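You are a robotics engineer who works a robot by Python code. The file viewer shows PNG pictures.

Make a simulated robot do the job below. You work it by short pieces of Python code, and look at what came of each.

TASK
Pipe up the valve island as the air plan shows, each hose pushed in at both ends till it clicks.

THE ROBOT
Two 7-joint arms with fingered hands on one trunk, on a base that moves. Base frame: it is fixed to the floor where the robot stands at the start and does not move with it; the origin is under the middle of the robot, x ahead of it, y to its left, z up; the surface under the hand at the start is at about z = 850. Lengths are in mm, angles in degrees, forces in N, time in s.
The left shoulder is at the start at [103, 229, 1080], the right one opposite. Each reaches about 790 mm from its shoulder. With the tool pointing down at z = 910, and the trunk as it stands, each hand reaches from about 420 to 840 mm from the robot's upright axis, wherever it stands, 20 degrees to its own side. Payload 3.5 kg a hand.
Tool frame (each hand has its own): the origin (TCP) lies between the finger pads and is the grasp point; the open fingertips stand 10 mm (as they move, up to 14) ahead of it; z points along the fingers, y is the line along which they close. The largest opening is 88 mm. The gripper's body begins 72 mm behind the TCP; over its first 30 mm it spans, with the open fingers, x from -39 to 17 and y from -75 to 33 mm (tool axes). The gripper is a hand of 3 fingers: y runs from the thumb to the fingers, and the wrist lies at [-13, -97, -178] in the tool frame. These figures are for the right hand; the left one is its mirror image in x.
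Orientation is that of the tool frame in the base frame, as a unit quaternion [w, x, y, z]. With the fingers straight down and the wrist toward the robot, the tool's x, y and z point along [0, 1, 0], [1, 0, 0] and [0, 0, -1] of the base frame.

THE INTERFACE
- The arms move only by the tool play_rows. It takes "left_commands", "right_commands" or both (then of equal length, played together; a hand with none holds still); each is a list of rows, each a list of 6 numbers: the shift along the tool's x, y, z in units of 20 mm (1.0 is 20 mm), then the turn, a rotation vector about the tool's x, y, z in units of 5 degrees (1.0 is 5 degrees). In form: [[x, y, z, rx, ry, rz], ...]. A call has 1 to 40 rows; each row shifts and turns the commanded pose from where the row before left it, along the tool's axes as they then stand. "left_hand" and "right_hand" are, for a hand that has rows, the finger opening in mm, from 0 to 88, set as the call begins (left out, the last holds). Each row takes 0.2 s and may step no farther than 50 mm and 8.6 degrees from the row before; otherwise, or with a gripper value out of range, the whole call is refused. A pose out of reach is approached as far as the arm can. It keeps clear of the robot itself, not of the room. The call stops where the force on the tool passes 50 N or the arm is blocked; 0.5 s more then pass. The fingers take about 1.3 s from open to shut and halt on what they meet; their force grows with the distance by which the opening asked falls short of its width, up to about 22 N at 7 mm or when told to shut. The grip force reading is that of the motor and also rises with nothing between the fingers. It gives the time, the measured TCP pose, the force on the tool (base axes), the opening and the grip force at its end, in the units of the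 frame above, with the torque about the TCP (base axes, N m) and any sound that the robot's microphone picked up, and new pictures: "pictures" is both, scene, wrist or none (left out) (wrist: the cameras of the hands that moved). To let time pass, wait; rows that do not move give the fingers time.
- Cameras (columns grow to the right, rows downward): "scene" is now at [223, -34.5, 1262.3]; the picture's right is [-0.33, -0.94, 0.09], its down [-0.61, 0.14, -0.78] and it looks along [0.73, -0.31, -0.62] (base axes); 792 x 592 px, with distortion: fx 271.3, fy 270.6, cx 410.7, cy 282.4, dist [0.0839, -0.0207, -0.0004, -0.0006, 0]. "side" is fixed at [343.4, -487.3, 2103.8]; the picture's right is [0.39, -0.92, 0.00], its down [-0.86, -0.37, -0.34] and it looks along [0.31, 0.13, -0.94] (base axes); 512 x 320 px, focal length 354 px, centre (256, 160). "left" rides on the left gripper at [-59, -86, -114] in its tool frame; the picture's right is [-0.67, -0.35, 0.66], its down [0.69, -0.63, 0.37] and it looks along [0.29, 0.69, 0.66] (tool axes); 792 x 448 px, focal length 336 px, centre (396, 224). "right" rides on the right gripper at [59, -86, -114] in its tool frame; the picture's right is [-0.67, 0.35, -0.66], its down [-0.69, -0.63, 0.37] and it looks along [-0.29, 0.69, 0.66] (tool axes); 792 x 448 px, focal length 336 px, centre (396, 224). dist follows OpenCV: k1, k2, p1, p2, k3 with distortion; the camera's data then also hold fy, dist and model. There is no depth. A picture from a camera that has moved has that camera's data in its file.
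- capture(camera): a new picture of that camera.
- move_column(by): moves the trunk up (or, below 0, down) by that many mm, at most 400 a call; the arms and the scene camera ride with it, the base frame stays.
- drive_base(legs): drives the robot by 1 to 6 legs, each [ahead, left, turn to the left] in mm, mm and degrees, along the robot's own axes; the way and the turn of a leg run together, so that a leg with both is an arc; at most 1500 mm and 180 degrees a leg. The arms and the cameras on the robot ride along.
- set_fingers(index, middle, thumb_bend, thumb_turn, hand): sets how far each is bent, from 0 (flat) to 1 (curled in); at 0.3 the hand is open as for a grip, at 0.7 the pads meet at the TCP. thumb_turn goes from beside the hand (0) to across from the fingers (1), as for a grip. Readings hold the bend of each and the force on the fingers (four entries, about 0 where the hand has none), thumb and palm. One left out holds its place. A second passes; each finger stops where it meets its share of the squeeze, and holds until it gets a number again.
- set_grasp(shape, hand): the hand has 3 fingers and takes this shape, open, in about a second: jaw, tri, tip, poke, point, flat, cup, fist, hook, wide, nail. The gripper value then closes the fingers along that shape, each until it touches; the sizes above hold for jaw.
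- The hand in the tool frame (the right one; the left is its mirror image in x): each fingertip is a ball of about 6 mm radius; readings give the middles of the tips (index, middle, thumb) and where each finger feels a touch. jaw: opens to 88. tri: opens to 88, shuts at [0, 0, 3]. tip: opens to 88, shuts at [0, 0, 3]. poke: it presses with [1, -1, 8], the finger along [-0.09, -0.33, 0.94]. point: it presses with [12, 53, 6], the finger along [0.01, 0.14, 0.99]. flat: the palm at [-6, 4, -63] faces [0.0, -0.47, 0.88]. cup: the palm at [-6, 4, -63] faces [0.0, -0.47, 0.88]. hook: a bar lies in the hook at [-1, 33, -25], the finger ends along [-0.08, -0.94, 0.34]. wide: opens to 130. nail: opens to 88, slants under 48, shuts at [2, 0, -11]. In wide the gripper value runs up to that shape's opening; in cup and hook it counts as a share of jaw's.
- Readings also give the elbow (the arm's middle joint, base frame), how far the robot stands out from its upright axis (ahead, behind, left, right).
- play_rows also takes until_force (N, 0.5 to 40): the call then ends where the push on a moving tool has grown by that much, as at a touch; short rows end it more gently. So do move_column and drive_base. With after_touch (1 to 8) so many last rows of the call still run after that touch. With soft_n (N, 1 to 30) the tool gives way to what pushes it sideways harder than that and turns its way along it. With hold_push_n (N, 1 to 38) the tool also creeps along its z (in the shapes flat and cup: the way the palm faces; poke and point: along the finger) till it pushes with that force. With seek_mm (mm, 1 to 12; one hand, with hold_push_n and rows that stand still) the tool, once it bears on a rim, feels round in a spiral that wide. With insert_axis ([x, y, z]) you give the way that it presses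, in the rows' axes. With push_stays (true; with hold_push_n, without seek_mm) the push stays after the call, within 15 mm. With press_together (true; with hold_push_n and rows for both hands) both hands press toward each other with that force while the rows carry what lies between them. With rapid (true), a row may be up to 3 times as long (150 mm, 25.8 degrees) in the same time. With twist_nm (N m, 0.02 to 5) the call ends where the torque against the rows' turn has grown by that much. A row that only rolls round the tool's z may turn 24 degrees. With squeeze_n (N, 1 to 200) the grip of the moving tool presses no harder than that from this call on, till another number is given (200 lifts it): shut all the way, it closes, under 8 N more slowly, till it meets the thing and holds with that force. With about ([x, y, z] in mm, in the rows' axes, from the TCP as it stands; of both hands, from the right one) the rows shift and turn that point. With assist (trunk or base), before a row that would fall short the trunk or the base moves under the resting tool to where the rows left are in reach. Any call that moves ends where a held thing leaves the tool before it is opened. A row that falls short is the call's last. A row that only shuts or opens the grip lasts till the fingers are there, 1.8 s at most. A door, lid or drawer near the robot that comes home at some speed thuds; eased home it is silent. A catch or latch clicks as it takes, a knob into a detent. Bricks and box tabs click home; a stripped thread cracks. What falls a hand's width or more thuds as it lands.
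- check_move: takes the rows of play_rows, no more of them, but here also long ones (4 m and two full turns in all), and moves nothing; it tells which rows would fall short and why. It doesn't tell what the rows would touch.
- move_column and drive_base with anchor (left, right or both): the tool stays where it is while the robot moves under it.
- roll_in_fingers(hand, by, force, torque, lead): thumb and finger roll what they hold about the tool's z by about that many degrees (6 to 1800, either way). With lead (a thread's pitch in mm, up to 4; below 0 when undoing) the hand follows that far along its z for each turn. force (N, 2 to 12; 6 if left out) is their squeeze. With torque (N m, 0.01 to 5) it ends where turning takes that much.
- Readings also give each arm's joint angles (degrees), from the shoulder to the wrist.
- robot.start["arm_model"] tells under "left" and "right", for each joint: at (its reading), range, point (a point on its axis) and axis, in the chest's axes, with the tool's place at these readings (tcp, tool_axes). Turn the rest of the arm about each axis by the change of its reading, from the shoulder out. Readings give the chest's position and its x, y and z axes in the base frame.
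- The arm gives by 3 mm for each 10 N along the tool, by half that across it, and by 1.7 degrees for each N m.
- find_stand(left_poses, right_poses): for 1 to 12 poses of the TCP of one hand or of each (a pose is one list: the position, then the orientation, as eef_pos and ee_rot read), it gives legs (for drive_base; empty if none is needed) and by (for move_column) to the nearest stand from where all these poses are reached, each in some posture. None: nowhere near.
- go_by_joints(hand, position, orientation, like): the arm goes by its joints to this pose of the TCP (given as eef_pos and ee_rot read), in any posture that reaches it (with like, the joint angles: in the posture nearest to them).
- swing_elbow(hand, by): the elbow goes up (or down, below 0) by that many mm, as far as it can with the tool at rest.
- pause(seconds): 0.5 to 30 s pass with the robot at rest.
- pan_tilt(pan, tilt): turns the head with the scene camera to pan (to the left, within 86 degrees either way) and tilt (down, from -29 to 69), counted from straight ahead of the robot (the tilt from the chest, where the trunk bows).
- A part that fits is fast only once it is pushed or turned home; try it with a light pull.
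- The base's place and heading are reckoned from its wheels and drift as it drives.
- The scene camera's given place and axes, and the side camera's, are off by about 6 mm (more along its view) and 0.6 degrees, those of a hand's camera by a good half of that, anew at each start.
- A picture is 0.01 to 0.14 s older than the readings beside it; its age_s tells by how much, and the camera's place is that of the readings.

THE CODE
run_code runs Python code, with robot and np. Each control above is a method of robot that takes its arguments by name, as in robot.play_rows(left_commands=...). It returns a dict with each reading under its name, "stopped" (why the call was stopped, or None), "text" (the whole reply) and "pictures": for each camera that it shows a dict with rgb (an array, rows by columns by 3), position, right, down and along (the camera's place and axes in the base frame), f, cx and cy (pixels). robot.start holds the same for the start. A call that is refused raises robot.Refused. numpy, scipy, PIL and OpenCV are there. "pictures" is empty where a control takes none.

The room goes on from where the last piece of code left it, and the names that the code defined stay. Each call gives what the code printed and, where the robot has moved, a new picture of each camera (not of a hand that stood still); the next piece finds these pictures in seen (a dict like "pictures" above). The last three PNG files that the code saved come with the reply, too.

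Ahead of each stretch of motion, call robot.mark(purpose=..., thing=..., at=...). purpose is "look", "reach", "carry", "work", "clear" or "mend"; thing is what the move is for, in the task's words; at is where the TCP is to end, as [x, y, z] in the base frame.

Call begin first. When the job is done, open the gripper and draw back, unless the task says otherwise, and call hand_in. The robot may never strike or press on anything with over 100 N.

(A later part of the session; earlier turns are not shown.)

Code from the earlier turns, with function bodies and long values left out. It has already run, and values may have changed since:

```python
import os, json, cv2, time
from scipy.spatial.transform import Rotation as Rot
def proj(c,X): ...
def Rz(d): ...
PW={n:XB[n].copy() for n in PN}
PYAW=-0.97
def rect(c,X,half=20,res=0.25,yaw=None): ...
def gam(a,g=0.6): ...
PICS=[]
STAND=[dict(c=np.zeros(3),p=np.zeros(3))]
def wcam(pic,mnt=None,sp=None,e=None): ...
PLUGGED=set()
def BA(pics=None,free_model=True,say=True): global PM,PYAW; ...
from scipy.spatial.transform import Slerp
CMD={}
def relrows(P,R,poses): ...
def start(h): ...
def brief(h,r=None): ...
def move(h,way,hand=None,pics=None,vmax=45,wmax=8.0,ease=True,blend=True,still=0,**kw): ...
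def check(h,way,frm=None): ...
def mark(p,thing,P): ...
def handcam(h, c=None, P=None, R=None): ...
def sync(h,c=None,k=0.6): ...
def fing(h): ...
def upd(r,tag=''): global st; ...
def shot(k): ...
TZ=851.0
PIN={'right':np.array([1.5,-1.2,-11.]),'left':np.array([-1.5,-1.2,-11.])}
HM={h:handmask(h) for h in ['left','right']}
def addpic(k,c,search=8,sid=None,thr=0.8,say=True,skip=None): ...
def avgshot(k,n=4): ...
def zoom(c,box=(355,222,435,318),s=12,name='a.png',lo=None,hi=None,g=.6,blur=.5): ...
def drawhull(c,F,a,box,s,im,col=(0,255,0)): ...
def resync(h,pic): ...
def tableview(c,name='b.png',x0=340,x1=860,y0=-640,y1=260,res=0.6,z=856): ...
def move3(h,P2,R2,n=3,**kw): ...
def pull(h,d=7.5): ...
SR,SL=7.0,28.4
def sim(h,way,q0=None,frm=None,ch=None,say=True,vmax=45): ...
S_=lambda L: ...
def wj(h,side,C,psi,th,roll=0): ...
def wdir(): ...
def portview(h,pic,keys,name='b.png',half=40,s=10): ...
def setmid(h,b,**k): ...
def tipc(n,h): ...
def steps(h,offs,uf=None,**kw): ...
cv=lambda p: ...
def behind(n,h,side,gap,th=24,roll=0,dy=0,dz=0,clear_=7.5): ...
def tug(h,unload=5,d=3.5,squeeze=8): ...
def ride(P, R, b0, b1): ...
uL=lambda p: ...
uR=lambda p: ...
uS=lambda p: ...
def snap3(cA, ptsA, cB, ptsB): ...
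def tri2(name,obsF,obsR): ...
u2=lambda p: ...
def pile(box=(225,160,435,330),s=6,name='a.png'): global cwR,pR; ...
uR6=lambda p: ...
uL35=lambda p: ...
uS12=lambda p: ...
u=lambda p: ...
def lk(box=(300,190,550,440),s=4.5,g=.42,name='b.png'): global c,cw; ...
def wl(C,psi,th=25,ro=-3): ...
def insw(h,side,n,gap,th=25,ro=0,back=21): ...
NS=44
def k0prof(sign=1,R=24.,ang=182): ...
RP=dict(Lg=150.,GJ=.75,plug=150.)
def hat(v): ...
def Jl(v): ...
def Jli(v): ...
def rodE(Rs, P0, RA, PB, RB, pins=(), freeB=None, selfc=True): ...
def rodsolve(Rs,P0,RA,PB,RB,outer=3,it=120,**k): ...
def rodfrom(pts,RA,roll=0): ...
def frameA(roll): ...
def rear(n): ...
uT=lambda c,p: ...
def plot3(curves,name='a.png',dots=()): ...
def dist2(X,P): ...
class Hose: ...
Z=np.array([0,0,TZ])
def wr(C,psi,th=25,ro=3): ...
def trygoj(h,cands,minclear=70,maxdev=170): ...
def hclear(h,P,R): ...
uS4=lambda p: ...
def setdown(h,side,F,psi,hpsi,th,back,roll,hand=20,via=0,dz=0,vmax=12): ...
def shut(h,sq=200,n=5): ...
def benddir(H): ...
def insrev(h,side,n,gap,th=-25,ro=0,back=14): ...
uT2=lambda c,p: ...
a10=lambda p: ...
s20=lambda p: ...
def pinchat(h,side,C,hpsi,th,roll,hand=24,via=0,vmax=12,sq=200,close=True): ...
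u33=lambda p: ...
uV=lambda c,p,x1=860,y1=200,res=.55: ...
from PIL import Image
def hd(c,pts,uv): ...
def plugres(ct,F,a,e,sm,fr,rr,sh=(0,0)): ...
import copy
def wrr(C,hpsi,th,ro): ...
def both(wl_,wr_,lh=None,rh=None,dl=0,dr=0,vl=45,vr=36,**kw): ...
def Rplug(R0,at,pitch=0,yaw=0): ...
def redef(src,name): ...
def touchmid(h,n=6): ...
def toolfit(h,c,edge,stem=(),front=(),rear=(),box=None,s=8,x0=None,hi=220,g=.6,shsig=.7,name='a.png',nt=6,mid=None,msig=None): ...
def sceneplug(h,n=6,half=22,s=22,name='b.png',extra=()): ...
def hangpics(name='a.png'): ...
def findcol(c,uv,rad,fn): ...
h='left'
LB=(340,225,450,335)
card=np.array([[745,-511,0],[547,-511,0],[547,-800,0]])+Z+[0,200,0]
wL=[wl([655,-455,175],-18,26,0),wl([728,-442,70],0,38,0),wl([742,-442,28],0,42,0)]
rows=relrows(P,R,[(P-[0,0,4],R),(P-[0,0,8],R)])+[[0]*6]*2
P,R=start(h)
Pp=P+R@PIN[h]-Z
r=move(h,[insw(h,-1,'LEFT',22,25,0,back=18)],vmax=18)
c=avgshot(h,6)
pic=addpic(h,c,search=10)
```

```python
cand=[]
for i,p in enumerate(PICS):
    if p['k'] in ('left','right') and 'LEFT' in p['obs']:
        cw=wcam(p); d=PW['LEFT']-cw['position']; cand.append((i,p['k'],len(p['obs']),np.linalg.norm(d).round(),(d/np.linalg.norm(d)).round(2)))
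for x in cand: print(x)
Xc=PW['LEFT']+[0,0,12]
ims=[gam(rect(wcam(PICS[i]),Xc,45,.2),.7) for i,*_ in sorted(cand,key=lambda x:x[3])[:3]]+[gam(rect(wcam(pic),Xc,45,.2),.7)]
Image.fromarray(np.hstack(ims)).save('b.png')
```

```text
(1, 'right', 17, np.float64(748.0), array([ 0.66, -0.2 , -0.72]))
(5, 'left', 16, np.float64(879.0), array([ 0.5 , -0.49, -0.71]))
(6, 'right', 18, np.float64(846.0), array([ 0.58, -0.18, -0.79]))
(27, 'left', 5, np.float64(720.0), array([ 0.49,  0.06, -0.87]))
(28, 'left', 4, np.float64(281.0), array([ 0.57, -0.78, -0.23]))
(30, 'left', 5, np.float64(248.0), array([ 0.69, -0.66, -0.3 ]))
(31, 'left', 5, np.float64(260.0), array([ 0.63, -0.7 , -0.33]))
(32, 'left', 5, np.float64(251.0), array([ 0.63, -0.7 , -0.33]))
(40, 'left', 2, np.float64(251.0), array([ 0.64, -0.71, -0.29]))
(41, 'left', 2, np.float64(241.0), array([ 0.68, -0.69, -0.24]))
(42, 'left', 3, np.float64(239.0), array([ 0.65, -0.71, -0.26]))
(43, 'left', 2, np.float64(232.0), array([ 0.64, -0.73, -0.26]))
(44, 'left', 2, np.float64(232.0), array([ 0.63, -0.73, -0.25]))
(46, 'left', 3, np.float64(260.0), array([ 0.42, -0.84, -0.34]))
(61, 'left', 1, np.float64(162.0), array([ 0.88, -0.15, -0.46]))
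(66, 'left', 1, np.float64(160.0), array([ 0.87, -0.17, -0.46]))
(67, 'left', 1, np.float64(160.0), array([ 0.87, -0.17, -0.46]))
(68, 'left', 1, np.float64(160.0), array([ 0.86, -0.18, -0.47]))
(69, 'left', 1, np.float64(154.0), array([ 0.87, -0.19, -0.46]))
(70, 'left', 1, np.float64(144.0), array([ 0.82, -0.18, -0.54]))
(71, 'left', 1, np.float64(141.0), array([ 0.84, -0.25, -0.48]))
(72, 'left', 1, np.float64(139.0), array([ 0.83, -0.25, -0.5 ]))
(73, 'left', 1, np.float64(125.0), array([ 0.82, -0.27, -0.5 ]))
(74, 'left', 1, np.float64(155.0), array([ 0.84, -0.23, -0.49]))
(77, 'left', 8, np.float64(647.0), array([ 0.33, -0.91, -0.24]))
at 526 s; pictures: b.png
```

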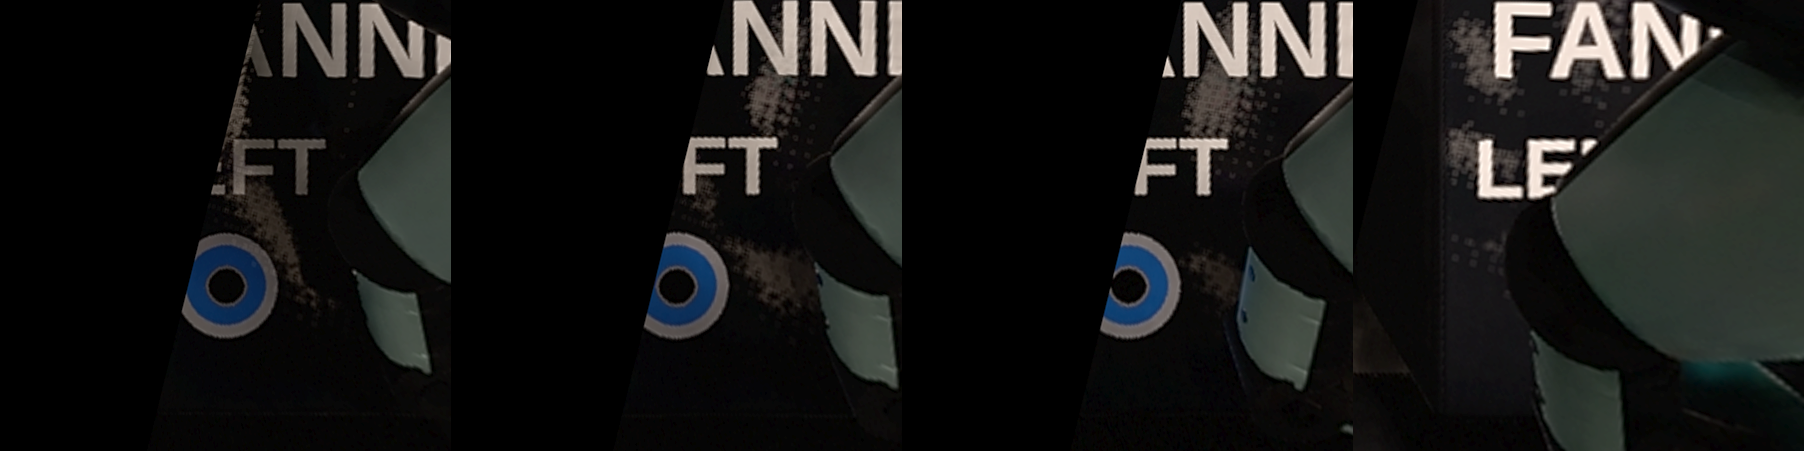

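```python
def textfix(h,pic,n,refs,win,res=.2,half=45,zc=12,search=6):
    # win=(y0,y1,z0,z1) mm about the port, to the right and up; match the lettering with calibrated pictures
    Xc=PW[n]+[0,0,zc]; A=rect(wcam(pic),Xc,half,res).astype(np.float32).mean(2); out=[]
    j0,j1=[int((half+v)/res) for v in win[:2]]; i0,i1=[int((half+zc-v)/res) for v in (win[3],win[2])]; m=int(search/res)
    hm=np.full(pic['c']['rgb'].shape[:2],255,np.uint8); hm[cv2.dilate(HM[h].astype(np.uint8),np.ones((5,5)))>0]=0
    V=(rect({**wcam(pic),'rgb':hm},Xc,half,res)>250).astype(np.float32)[i0:i1,j0:j1]; T=cv2.GaussianBlur(A,(0,0),2)[i0:i1,j0:j1]
    for i in refs:
        B=rect(wcam(PICS[i]),Xc,half+10,res).astype(np.float32).mean(2); o=int(10/res); B=cv2.GaussianBlur(B,(0,0),1)[i0+o-m:i1+o+m,j0+o-m:j1+o+m]
        C=cv2.matchTemplate(B,T,cv2.TM_CCOEFF_NORMED,mask=V); a,b=np.unravel_index(np.nanargmax(C),C.shape); out.append(((m-b)*res,(a-m)*res,C[a,b]))
    out=np.array(out); print(out.round(2).tolist()); d=np.median(out[out[:,2]>.7],0)
    pic['obs'][n]=proj(wcam(pic),PW[n]+d[0]*(Rz(PYAW)@[0,-1,0])+[0,0,d[1]])[0]; return d
d=textfix(h,pic,'LEFT',[28,30,31,32,40,41,42,43,44],(-24,22,15,56)); print(d)
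BA([p for p in PICS if p['s']==len(STAND)-1],free_model=False); resync(h,pic); print(pic['e'].round(2))
Ft,at=toolfit(h,c,[(290,688),(340,590),(385,480),(425,405),(460,330),(760,470),(728,545)],(),(),[(480,308),(540,283),(735,365),(764,440),(740,505),(660,520),(570,495),(500,440),(470,370)],LB,10,x0=(np.array([15,0,-3.]),np.array([.9,0,.42])),hi=110,nt=2)
tipc('LEFT',h)
```

```text
[[-0.4, -0.8, 0.97], [-0.2, -0.8, 0.6], [-0.4, -0.8, 0.62], [-0.4, -0.8, 0.57], [-0.4, -0.8, 0.98], [-0.4, -0.8, 0.99], [-0.2, -0.8, 0.99], [-0.4, -0.8, 0.98], [-0.4, -0.8, 0.98]]
[-0.4  -0.8   0.98]
rms 0.11 panel [ 827.05   -1.04 1027.82  902.8 ] +- [0. 0. 0. 0.] pitch -49.97 stand [-4.76  6.48 -0.88] +- [1.29 1.68 0.14]
[-0.54 -0.07 -0.03 -0.01  0.05 -0.02]
front [16.2 -1.4 -4.6] axis [0.91 0.02 0.41] +- [0.8 1. ] lean 24.1 yaw 1.5 shift/bias [0.8 0.4 0. ] tip [30.4 -1.1  1.7] +- [0.5 0.8 0.7]
  res [-0.  -0.7  1.1  0.2  0.4 -1.3  0.3  0.3 -0.1  0.5 -0.4  0.8 -0.   0.2 -0.1 -1.3  1.1  0.6 -1.1 -1.3  1.8 -0.  -0.   0.1] pinch behind front 19.6 mid [ -2.2  -2.6 -11.4] 2
  tip (est) rel port [-20.1   0.2   1.6] heading -1.3 pitch 1.1
at 526 s; pictures: a.png
```

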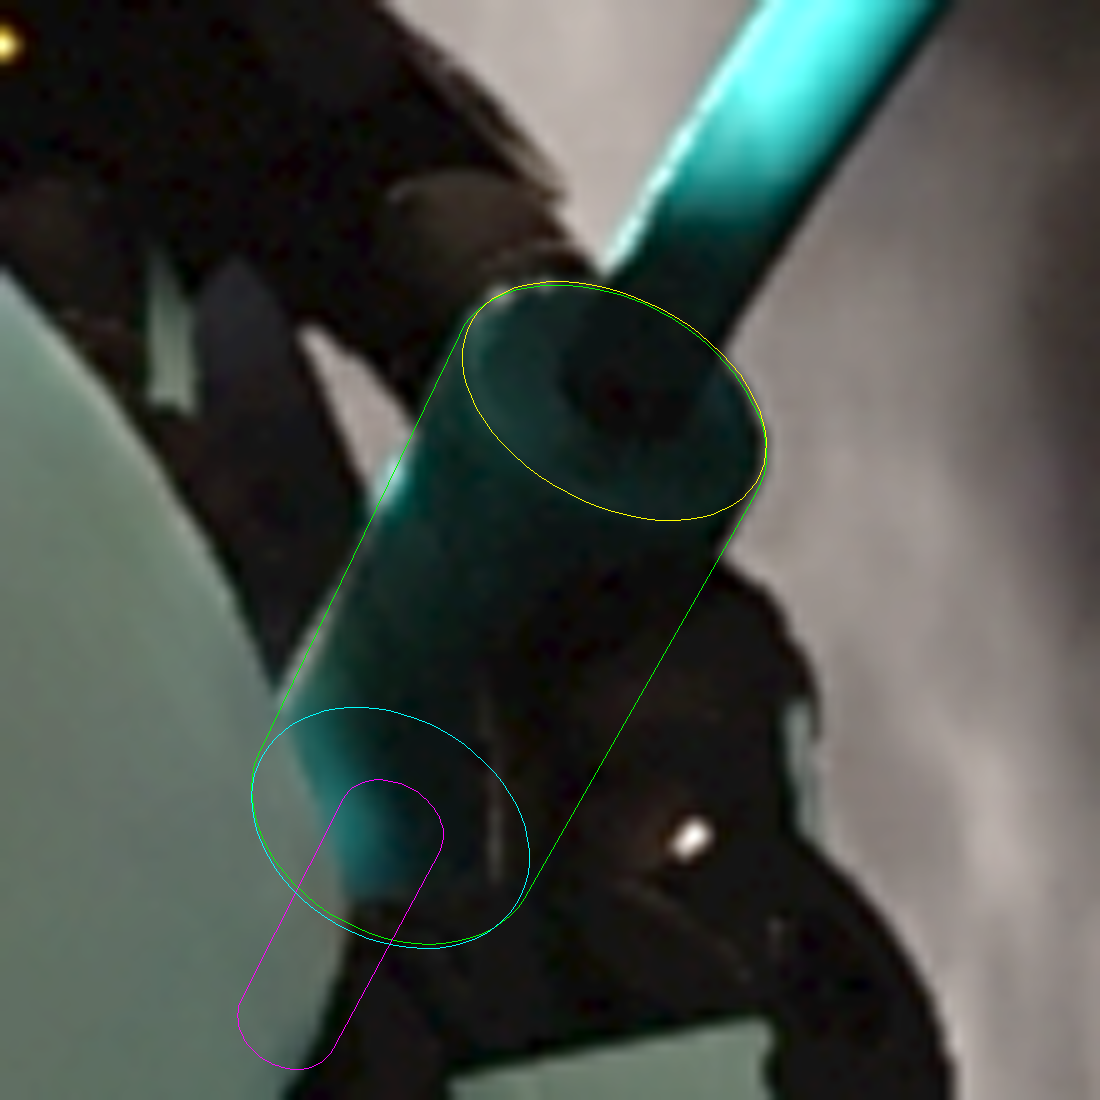

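```python
mark('work','teal hose into FANNER LEFT',insw('left',-1,'LEFT',-15,25,0)[0])
r=steps(h,[(5,-.1,-1.2),(10,-.2,-2.2),(15,-.2,-2.2),(18,-.2,-2.2),(20.5,-.2,-2.2),(23,-.3,-2),(25.5,-.4,-1.7),(28,-.5,-1.4),(30,-.5,-1.2)],uf=4.5)
sync(h,shot(h),.5); tipc('LEFT',h)
c=avgshot(h,4); Image.fromarray(drawhull(handcam(h,c,np.zeros(3),np.eye(3)),Ft,at,LB,10,zoom(c,LB,10,None,hi=90,g=.55))).save('a.png')
```

```text
left t=528.4 P=[ 803.7 -464.2  892. ] F=[-1.7 -1.2 -0.9] M=[ 0.01 -0.05  0.  ] w=3.5 g=15.7 q=[ 54  23  -4  52  88 -90 -70] el=[ 451. -354. 1035.] err=[-0.7  0.1  0.2] 0.1deg
  STOPPED: stopped in row 9 (left hand): the force on the tool changed by as much as was asked; the commanded pose now lies on the row's line, as far along as the tool got
   left_touch : [[-3.3, 3.9, -11.2], None, [-2.3, -8.9, -12.4]]
   left joints allow a turn about the tool's z of : [30.0, -100.0]
   stopped in row 9 (left hand) : the force on the tool changed by as much as was asked; the commanded pose now lies on the row's line, as far along as the tool got
  tips [[-2.8, 6.0, -9.7], [6.7, -2.3, -49.0], [-2.1, -9.9, -12.2]] ff [14.1, 0.0, 0.1, 0.0, 13.1, 0.0] touch [[-3.3, 3.9, -11.2], None, [-2.3, -8.9, -12.4]]
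  tip (est) rel port [ 9.4 -0.1  0.2] heading -1.3 pitch 1.1
at 528 s; pictures: scene, left, side, a.png
```

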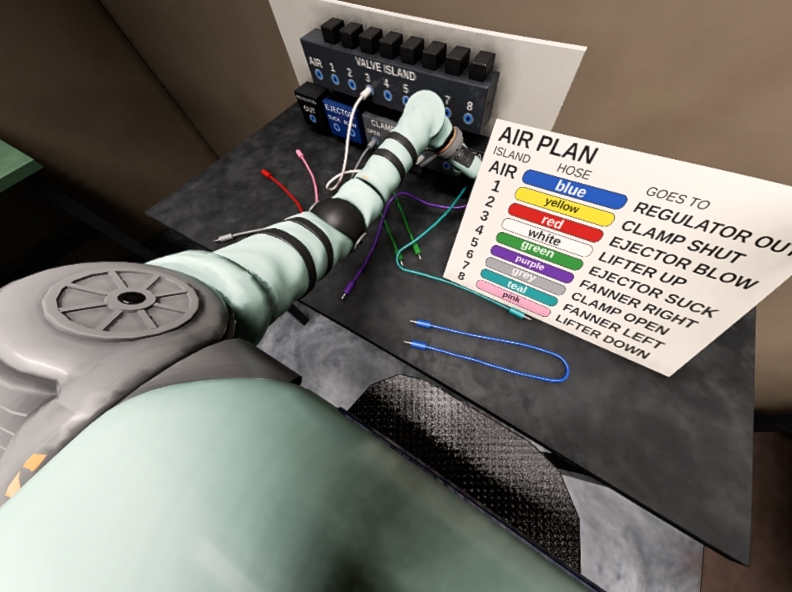

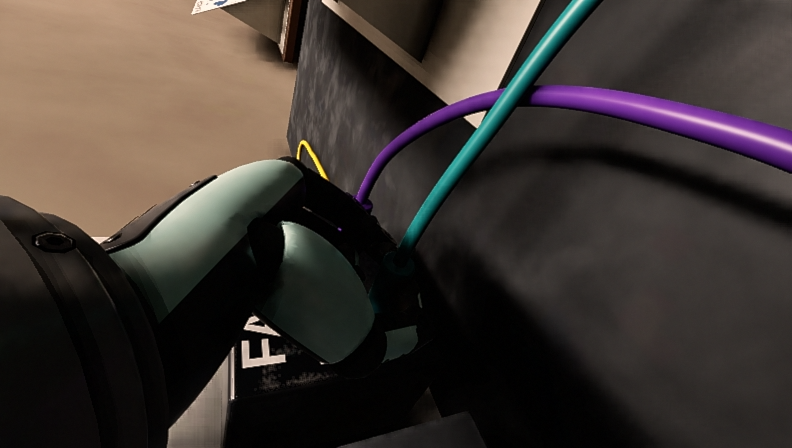

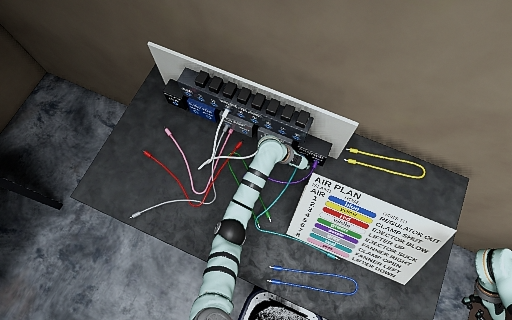

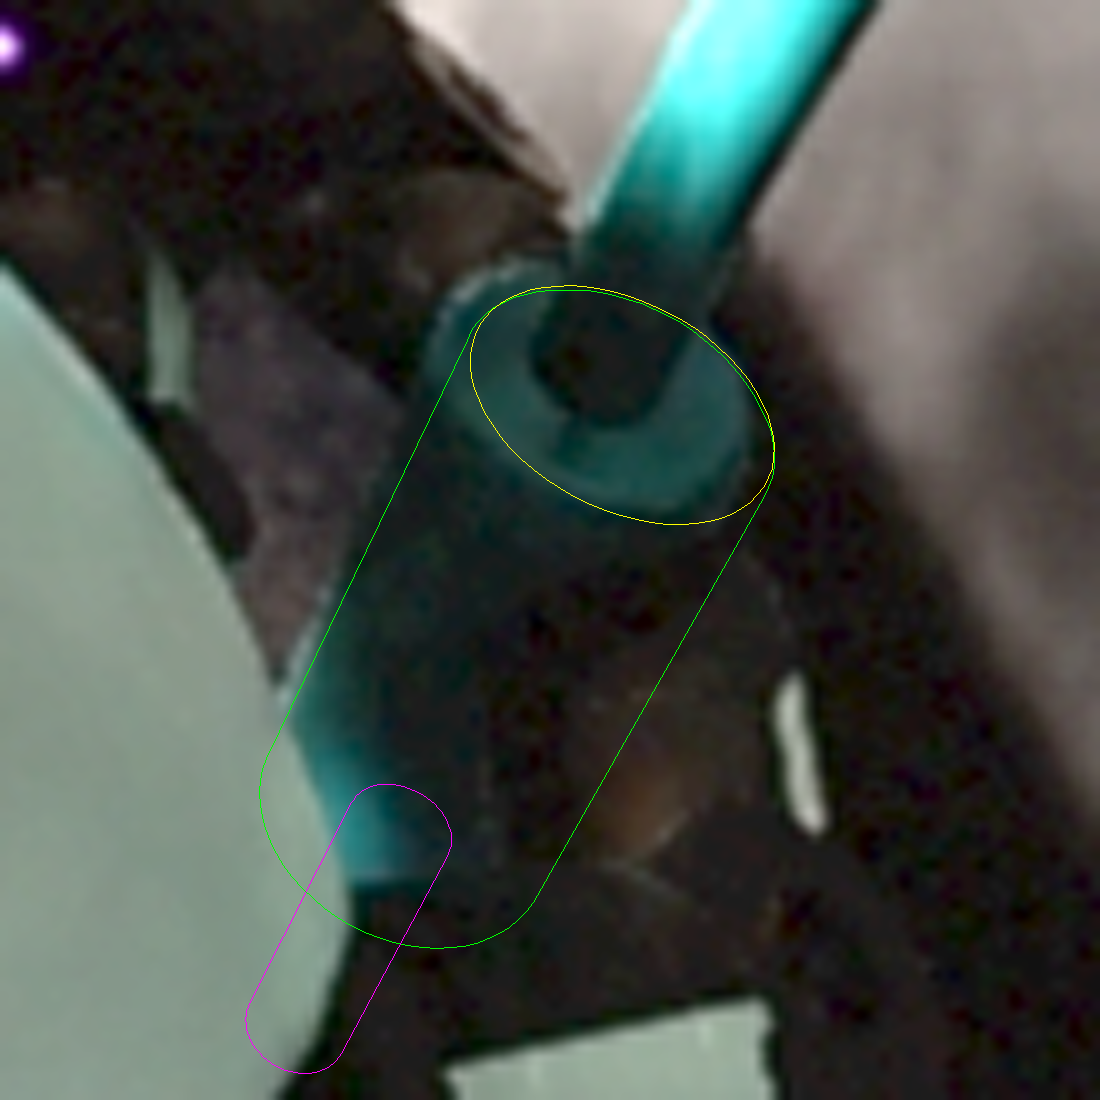

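```python
def finish(n,h,side,gap,th=24,roll=0,Rb=None,dist=11.5):
    P,R=start(h)
    if Rb is None: Pb,Rb=behind(n,h,side,gap,th,roll)
    else: Pb=PW[n]+Rz(PYAW)@[-gap-SL-7.5,0,0]-Rb@PIN[h]
    sl=Slerp([0,1],Rot.from_matrix([R,Rb])); rows=[[0]*6]+relrows(P,R,[(P+(Pb-P)*t,sl(t).as_matrix()) for t in (.35,.77,1)])
    r=upd(robot.play_rows(**{h+'_commands':rows,h+'_hand':20})); CMD[h]=(Pb,Rb)
    r=upd(robot.play_rows(**{h+'_commands':[[0]*6]*4,h+'_hand':2})); brief(h,r); fing(h)
    return r
r=finish('LEFT',h,-1,7,25,0)
c=avgshot(h,3); zoom(c,LB,10,'a.png',hi=90,g=.55)
```

```text
left t=532.7 P=[ 784.6 -463.8  894.4] F=[ 0.4  0.  -0.2] M=[ 0.    0.   -0.02] w=1.7 g=1.1 q=[ 50  24  -4  60  88 -93 -65] el=[ 439. -343. 1020.] err=[-1.2 -0.1  0.9] 0.5deg
   left_mean force : [0.1, 0.07, -0.15]
   right_mean force : [-0.01, -0.16, -0.2]
   left joints allow a turn about the tool's z of : [50.0, -100.0]
  tips [[-2.6, 6.1, -10.3], [6.1, -2.2, -45.4], [-1.8, -9.5, -11.3]] ff [0.0, 0.0, 0.0, 0.1, 0.0, 0.0] touch None
at 533 s; pictures: scene, left, side, a.png
```

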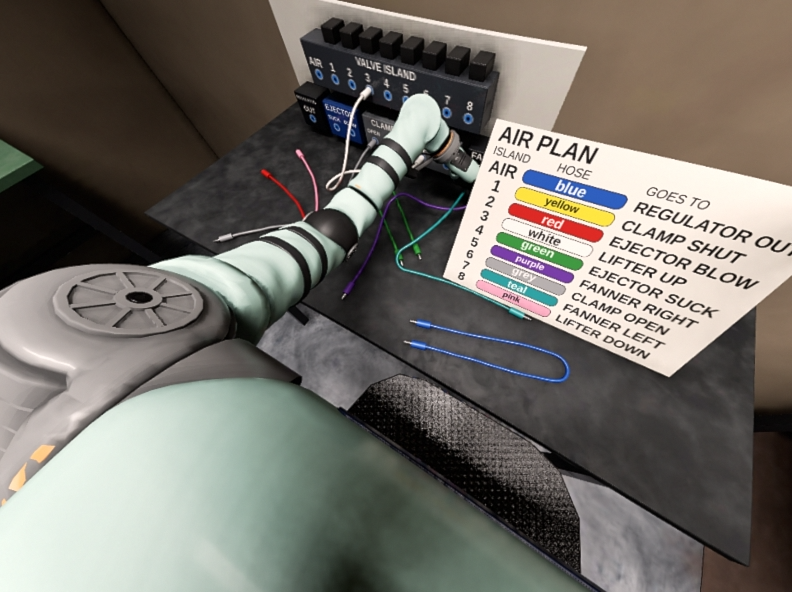

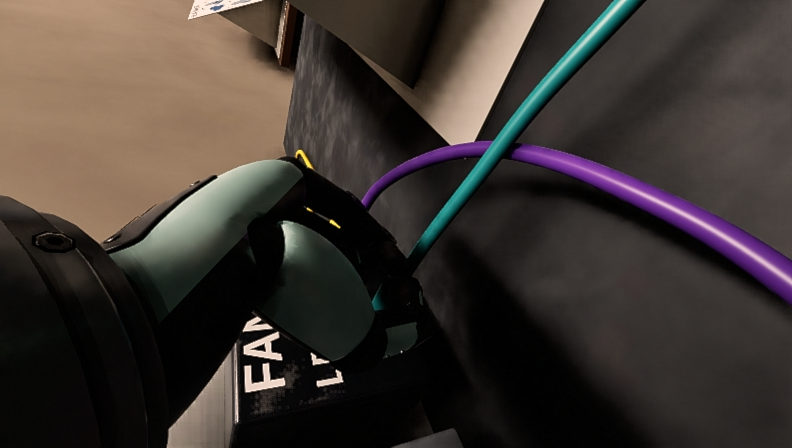

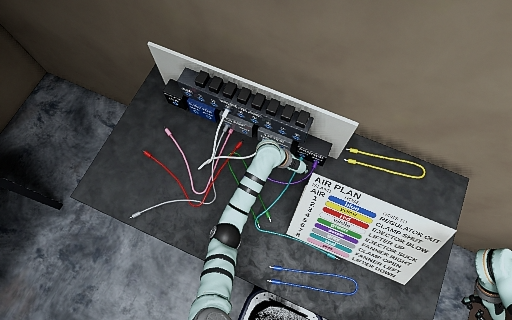

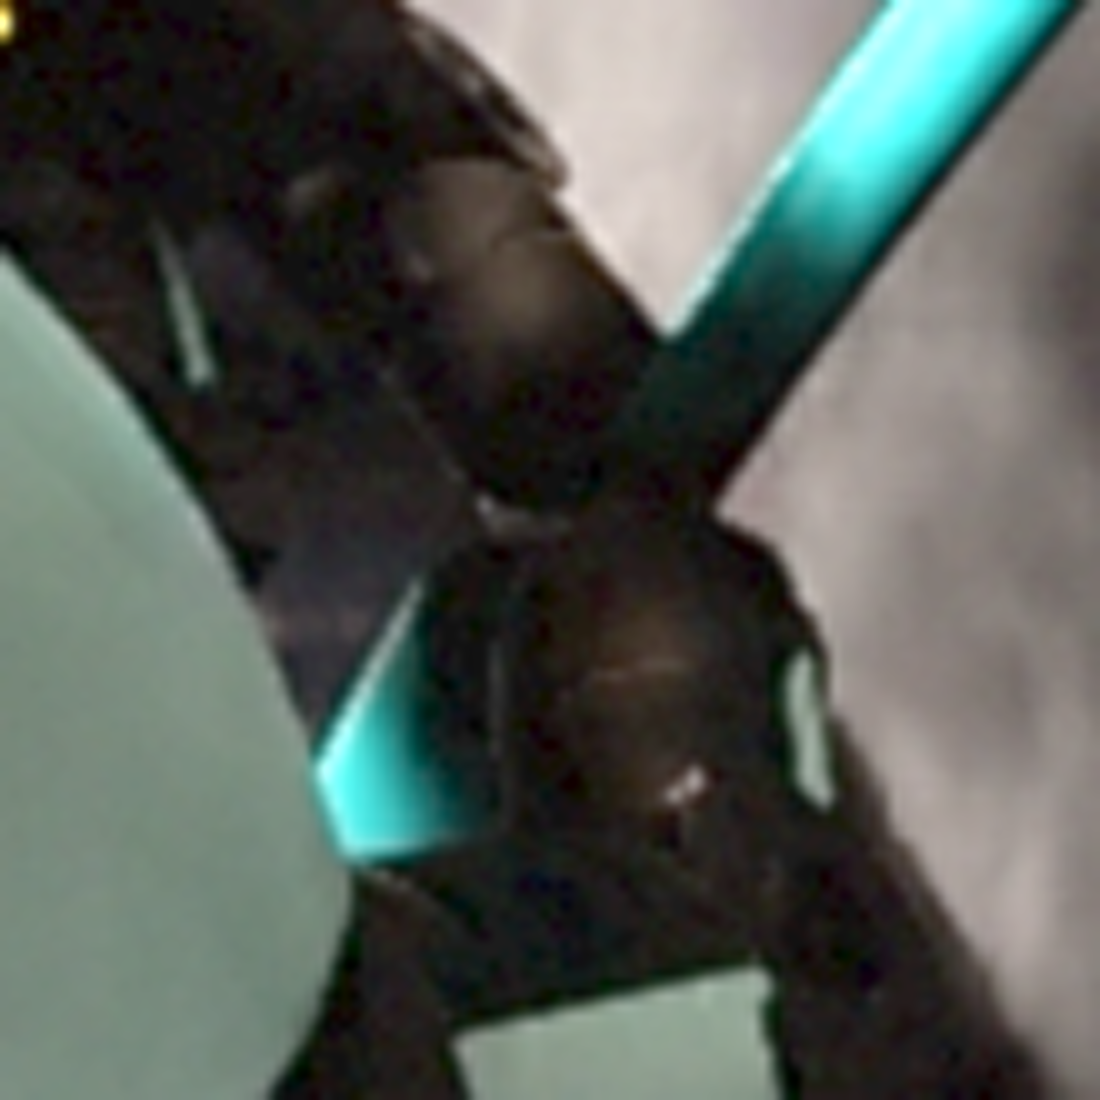

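```python
r=steps(h,[(2.5,0,-.3),(5,0,-.5),(7.5,0,-.5),(10,0,-.5),(12,0,-.5),(13.5,0,-.5)],uf=24)
```

```text
left t=534.4 P=[ 795.2 -465.4  893.6] F=[-10.7   1.1   0. ] M=[-0.03 -0.06  0.03] w=3.1 g=3.5 q=[ 53  23  -4  55  88 -92 -68] el=[ 444. -353. 1032.] err=[-4.1 -1.4  0.6] 0.4deg
   left_touch : [None, None, [1.2, -6.9, -6.7]]
   left joints allow a turn about the tool's z of : [30.0, -100.0]
   heard : snap
  tips [[-3.7, 6.1, -11.5], [7.6, -3.2, -47.6], [-2.9, -8.8, -12.0]] ff [0.0, 0.0, 0.0, 0.1, 2.8, 0.1] touch [None, None, [1.2, -6.9, -6.7]]
at 535 s; pictures: scene, left, side
```

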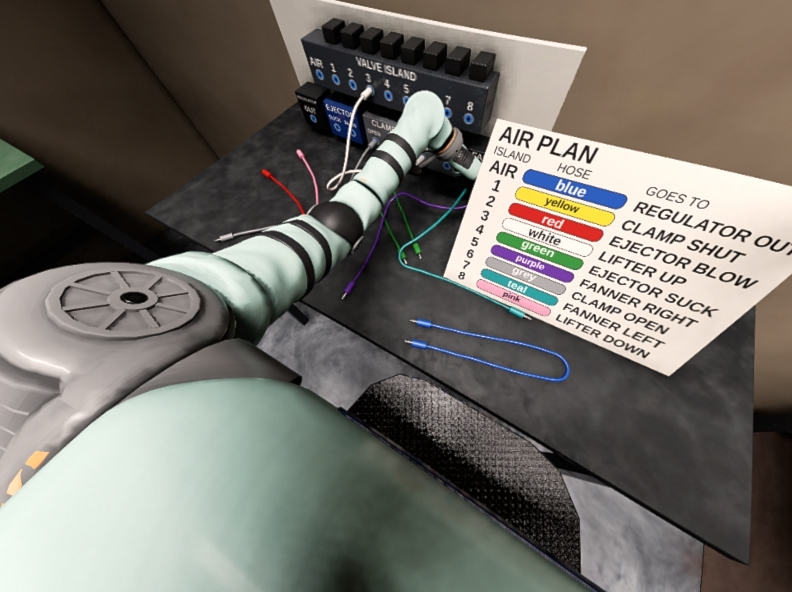

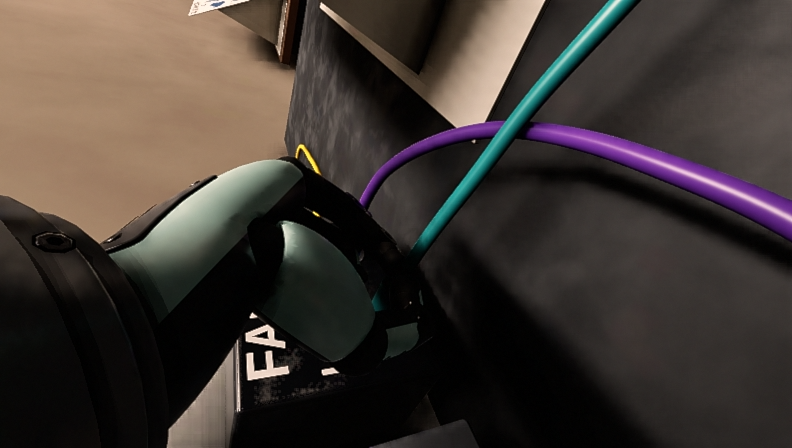

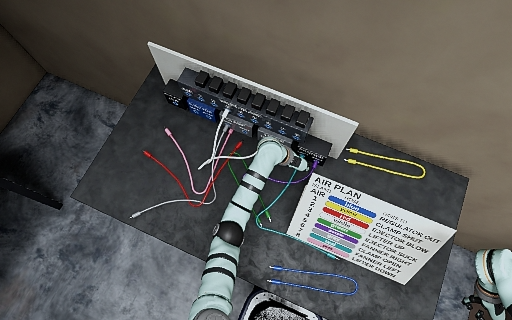

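```python
def hosetug(h,unload=4.5,d=3.5):
    P,R=start(h); Rp=Rz(PYAW); offs=[unload*.7,unload,unload,unload,unload+d*.5,unload+d,unload+d]; pts=[P+Rp@np.array([-o,0,0]) for o in offs]
    r=upd(robot.play_rows(**{h+'_commands':relrows(P,R,[(p,R) for p in pts]),h+'_hand':0},squeeze_n=20)); CMD[h]=(pts[-1],R); brief(h,r); fing(h); return r
r=hosetug(h)
cs=avgshot('scene',3); cwS=wcam(addpic('scene',cs,say=False)); tableview(cwS,'a.png',330,860,-950,-200,.55,TZ+4)
```

```text
left t=536.4 P=[ 792.1 -464.6  893.7] F=[ 2.  -0.1  2. ] M=[0.01 0.04 0.02] w=1.0 g=19.9 q=[ 52  23  -4  58  88 -92 -66] el=[ 442. -351. 1027.] err=[ 0.8 -0.8  0.7] 0.5deg
   left joints allow a turn about the tool's z of : [40.0, -100.0]
  tips [[-3.2, 6.3, -9.4], [7.0, -2.8, -51.0], [-1.9, -8.8, -11.6]] ff [0.0, 0.0, 0.0, 0.0, 0.0, 0.0] touch None
at 536 s; pictures: scene, left, side, a.png
```

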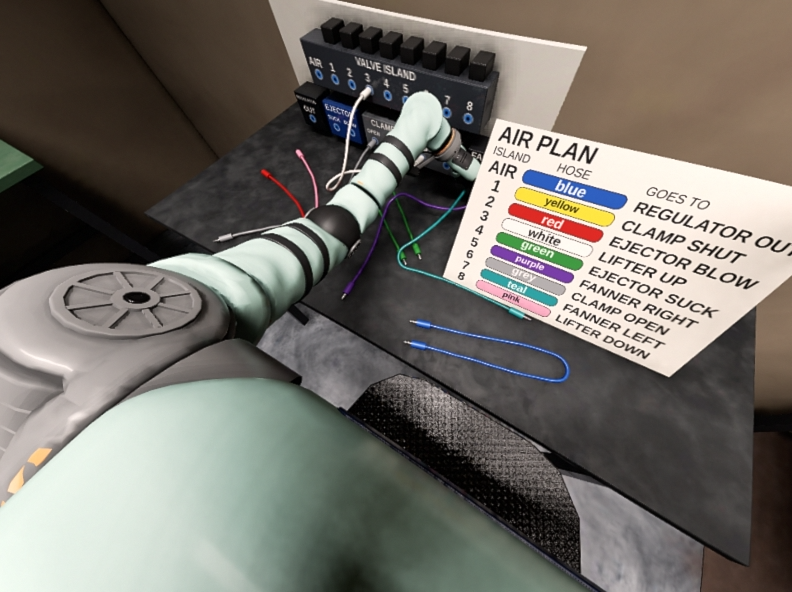

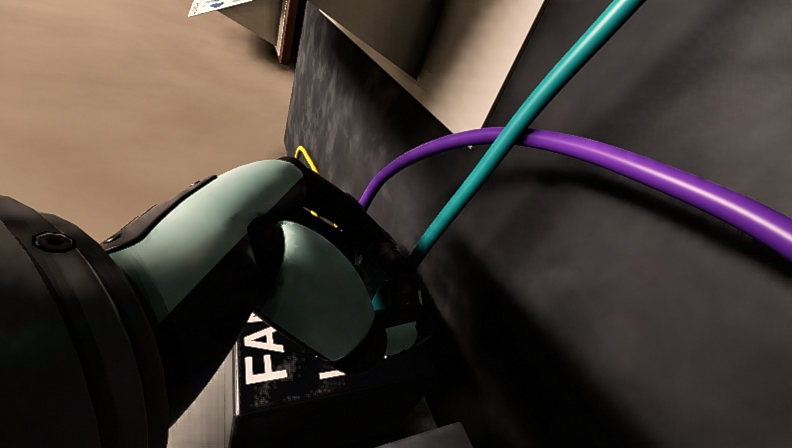

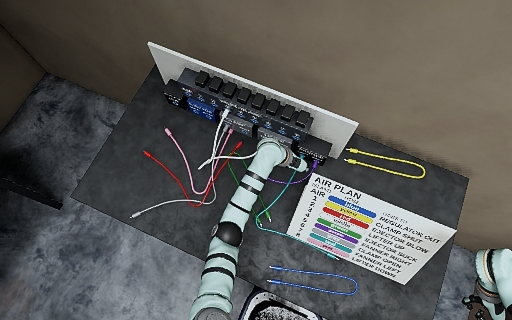

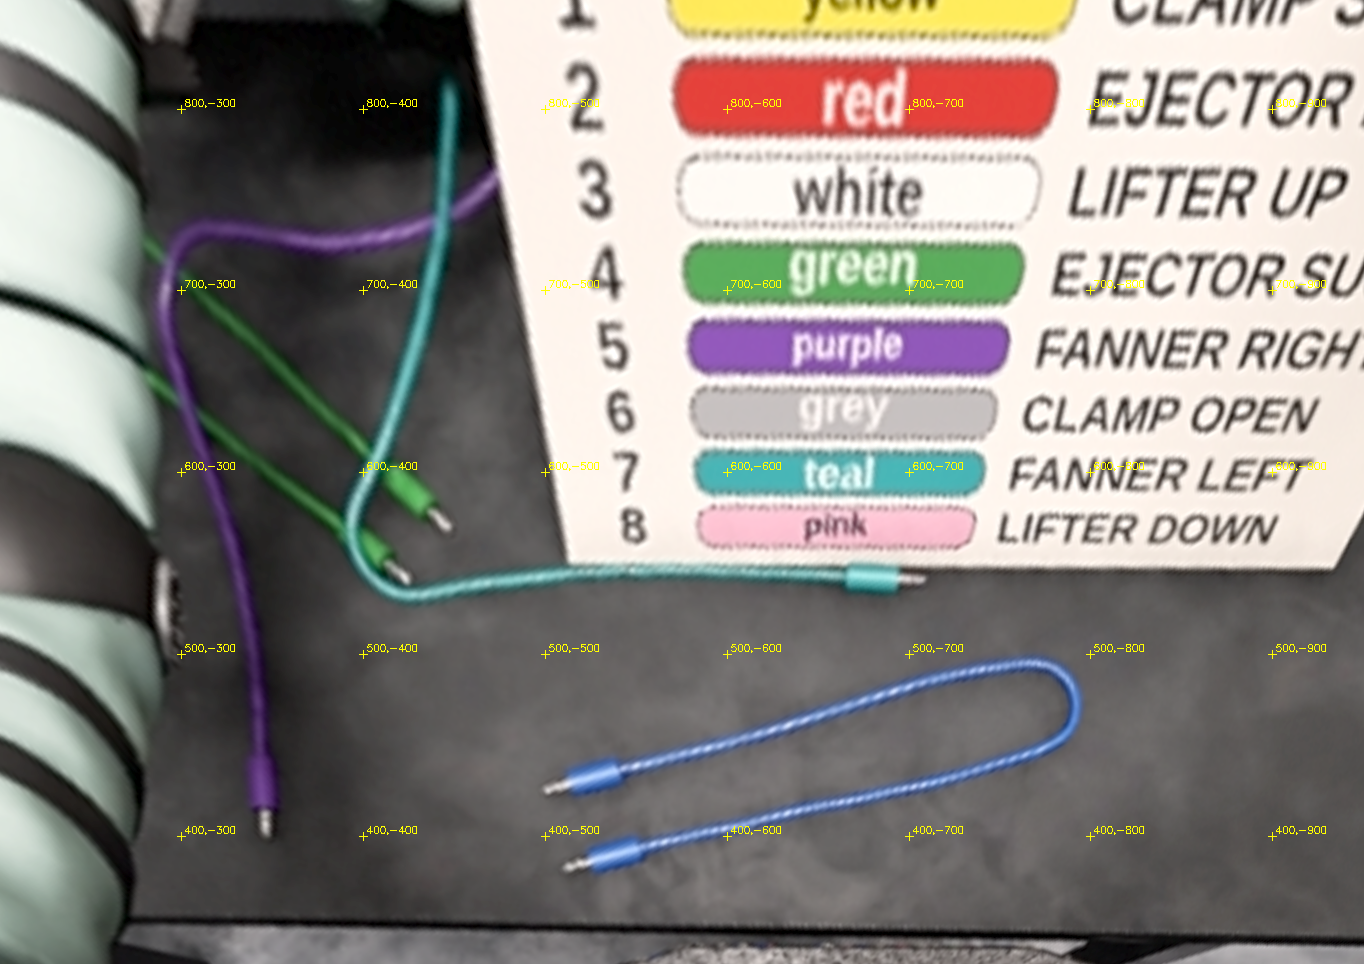

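```python
r=pull(h,3.0)
PLUGGED.add('LEFT')
RP['Lg']=140
pts=np.array([[700,-450,25],[580,-400,10],[535,-420,4],[542,-520,4],[541,-665,7.]])+Z
Ht=Hose('LEFT',0,pts,[(NS,pts[-1],(2e-5,np.ones(3)))]); Ht.grab(270,0); cur=[(Ht.X.copy()+[0,200,0],(120,120,120))]
Ht.go(np.array([490,-580,10.])+Z,258,0,free=False); Ht.go(np.array([560,-500,250.])+Z,300,0,free=False); Ht.go(np.array([700,-400,200.])+Z,359,0,free=False)
for ro,col in ((0,(0,255,255)),(35,(255,255,0)),(-35,(255,0,255)),(70,(255,120,120))):
    H2=copy.deepcopy(Ht); X=H2.go(rear('7'),359,ro,free=False); cur.append((X+[0,200,0],col)); print(ro,'mid',(X[NS//2]-Z).round(),'minz',(X[:,2].min()-TZ).round(),benddir(H2))
plot3(cur+[(card,(255,255,255))],dots=[(np.array([[545,-212,7],[575,-237,7.]])+Z,(0,255,0))])
```

```text
left t=537.4 P=[ 790.7 -464.9  893.4] F=[7.6 0.3 2.7] M=[-0.01  0.06  0.02] w=0.9 g=20.1 q=[ 51  24  -4  59  88 -92 -66] el=[ 440. -350. 1025.] err=[ 2.4 -1.2  0.4] 0.5deg
   left joints allow a turn about the tool's z of : [50.0, -100.0]
  tips [[-3.2, 6.3, -9.4], [7.0, -2.8, -51.0], [-1.9, -8.8, -11.6]] ff [0.0, 0.0, 0.1, 0.1, 0.0, 0.0] touch None
0 mid [ 575. -354.   63.] minz 52.0 (array([ -4.5, -30.7,   2.7]), 85)
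35 mid [ 574. -362.   66.] minz 52.0 (array([ -6.6, -32.1,   3.5]), 84)
-35 mid [ 577. -346.   60.] minz 47.0 (array([ -2. , -29.8,   1.7]), 87)
70 mid [ 574. -369.   68.] minz 52.0 (array([ -8.1, -33.9,   3.8]), 84)
at 537 s; pictures: scene, side, a.png
```

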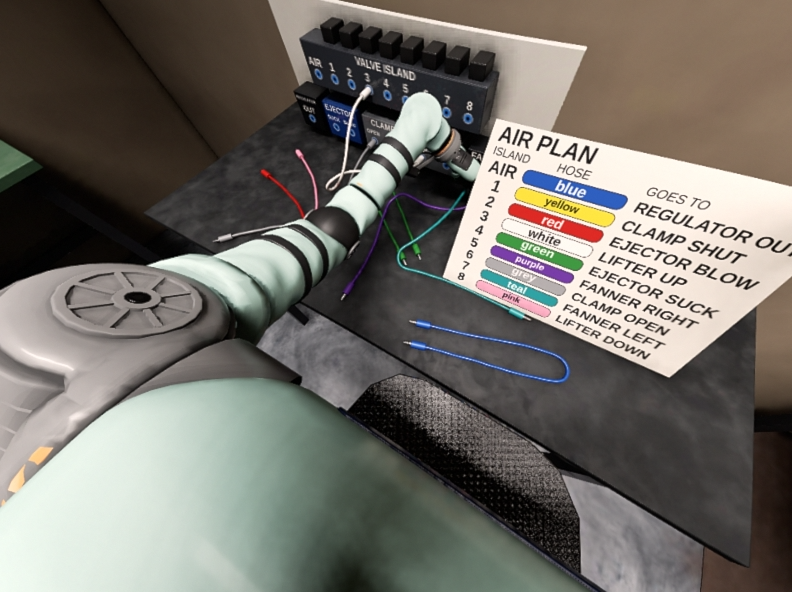

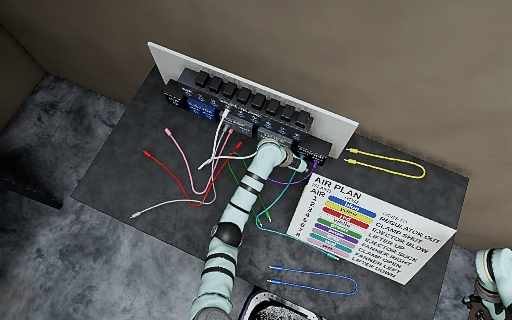

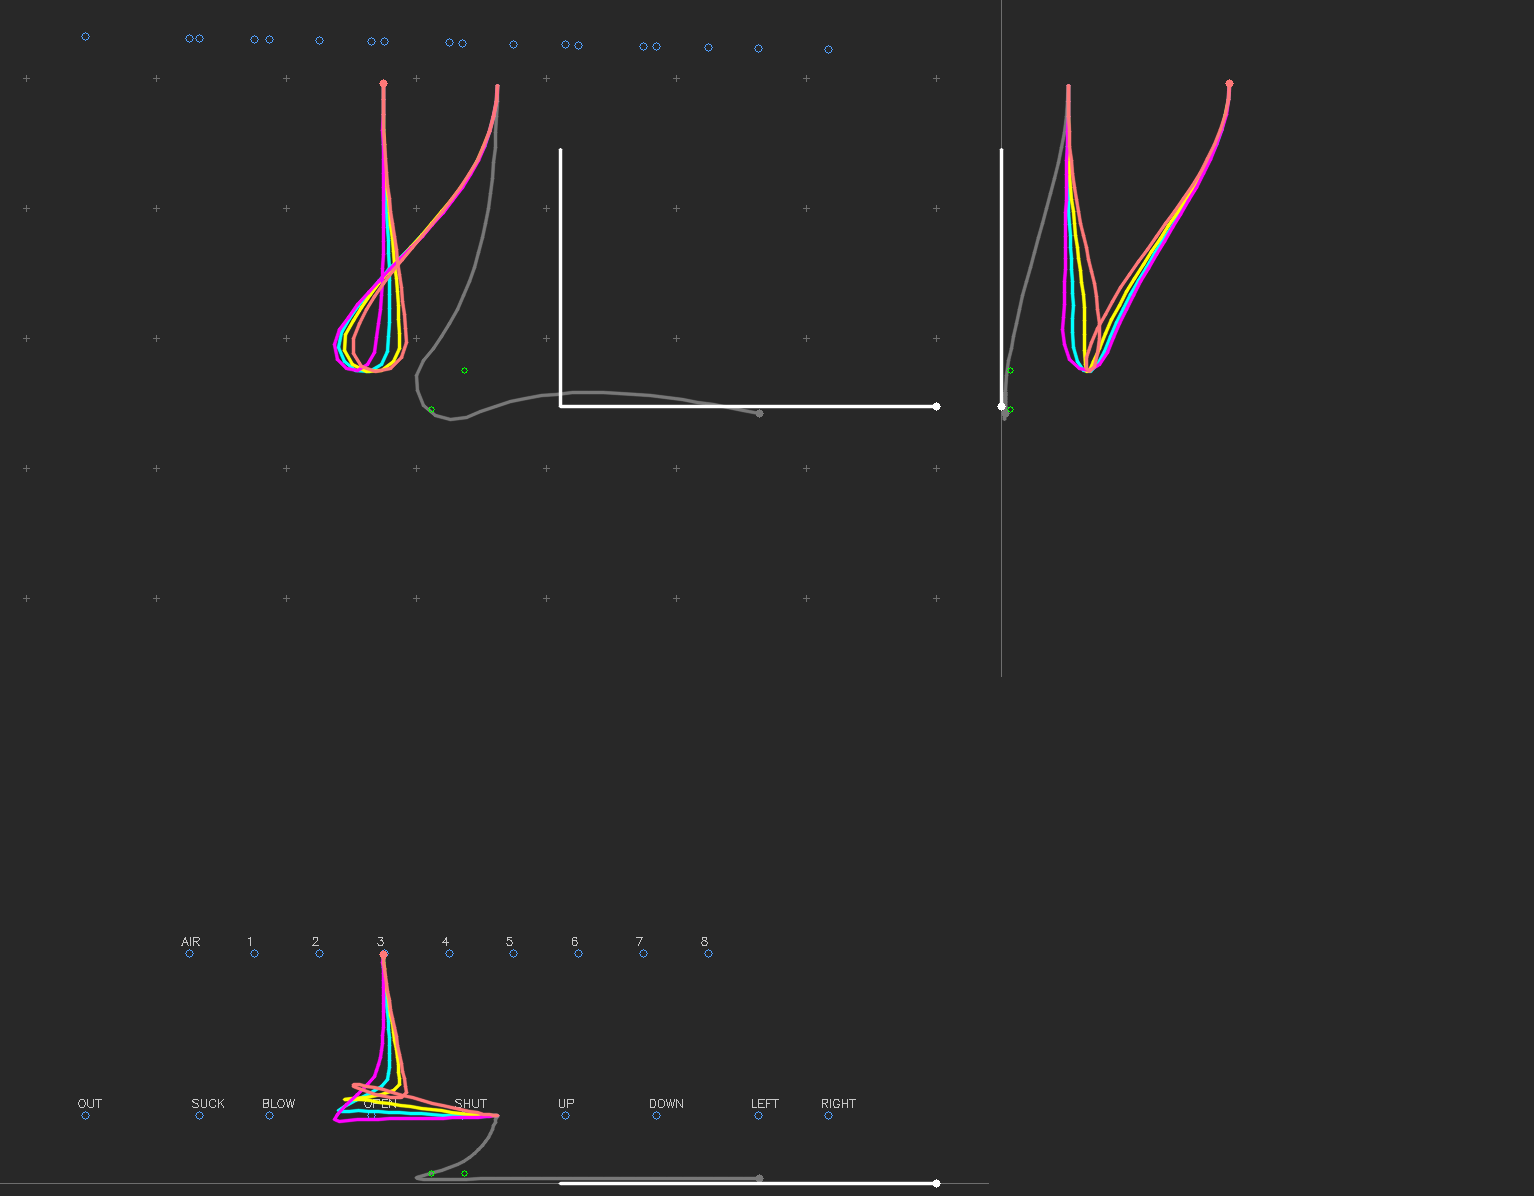

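```python
P,R=start('left')
out=[(P+np.array([-6,0,4])-14*R[:,2],R),(P+np.array([-50,5,45])-20*R[:,2],R)]
for ps,th in ((-92,15),(88,10),(88,-5)):
    way=out+[wl([620,-440,130],ps*.5,20,0),wl([540,-476,45],ps,th,0),wl([540,-476,6],ps,th,0),wl([535,-400,25],ps-12,th,0)]
    print(ps,th,check('left',way)); sim('left',way); print(hclear('left',*way[-2]))
wRr=[wrr((500,-850,230),110,0,-5),wrr((485,-610,60),78,-18,-6),wrr((485,-600,7.5),78,-18,-6),wrr((490,-590,120),85,-18,-10),wrr((520,-600,260),110,-18,-15)]
print(check('right',wRr)); sim('right',wRr); print([hclear('right',*w_).min() for w_ in wRr])
```

```text
-92 15 ('every row is in reach', 17)
0 q [ 50  30 -14  65  96 -88 -61] minscore 45 lim 45 arm 116 hand 49 body 238
1 q [ 45  37 -14  84 101 -93 -47] minscore 55 lim 55 arm 128 hand 43 body 252
2 q [  47   49  -23   87  145 -124  -62] minscore 19 lim 19 arm 114 hand 29 body 235
3 q [  62   52  -66   91  151 -119  -97] minscore 12 lim 12 arm 83 hand 20 body 221
4 q [  55   47  -61   87  145 -122  -98] minscore 19 lim 19 arm 74 hand 14 body 216
5 q [  64   59  -75   90  150 -121 -115] minscore 14 lim 14 arm 101 hand 30 body 229
[94. 72. 14. 33. 45. 50. 25. 12.]
88 10 ('every row is in reach', 17)
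0 q [ 50  30 -14  65  96 -88 -61] minscore 45 lim 45 arm 116 hand 49 body 238
1 q [ 45  37 -14  84 101 -93 -47] minscore 55 lim 55 arm 128 hand 43 body 252
2 q [  26   22    1  124   72 -122   14] minscore 20 lim 20 arm 41 hand 22 body 148
3 q [   5   -3  -11  132   23 -118   39] minscore 12 lim 12 arm 28 hand 20 body 5
4 q [   1   -1  -13  127   18 -106   36] minscore 17 lim 17 arm 47 hand 16 body 13
5 q [   1   14    0  132   45 -107   26] minscore 12 lim 12 arm 51 hand 31 body 21
[104. 105.  65.  42.  16.  18.  43. 125.]
88 -5 ('every row is in reach', 17)
0 q [ 50  30 -14  65  96 -88 -61] minscore 45 lim 45 arm 116 hand 49 body 238
1 q [ 45  37 -14  84 101 -93 -47] minscore 55 lim 55 arm 128 hand 43 body 252
2 q [  26   22    1  124   72 -122   14] minscore 20 lim 20 arm 41 hand 22 body 148
3 q [   5   -1   -3  133   41 -117   43] minscore 11 lim 11 arm 33 hand 26 body 11
4 q [   0   -1   -3  128   34 -104   36] minscore 16 lim 16 arm 48 hand 21 body 16
5 q [  0  30   0 128  64 -96  37] minscore 15 lim 15 arm 53 hand 31 body 96
[111. 110.  75.  53.  29.  26.  47. 134.]
('every row is in reach', 20)
0 q [ 124   59 -114  112  -76  106    4] minscore 25 lim 25 arm 182 hand 88 body 212
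1 q [ 90   8 -89  70 -95 108  59] minscore 31 lim 31 arm 58 hand 37 body 161
2 q [  84    2  -89   60 -101  108   55] minscore 25 lim 25 arm 36 hand 11 body 151
3 q [102   6 -91  70 -90 110  55] minscore 27 lim 27 arm 56 hand 34 body 157
4 q [124  12 -93  72 -91 127  22] minscore 31 lim 31 arm 120 hand 93 body 104
[np.float64(106.0), np.float64(34.0), np.float64(7.0), np.float64(77.0), np.float64(133.0)]
at 537 s; pictures: scene, side
```

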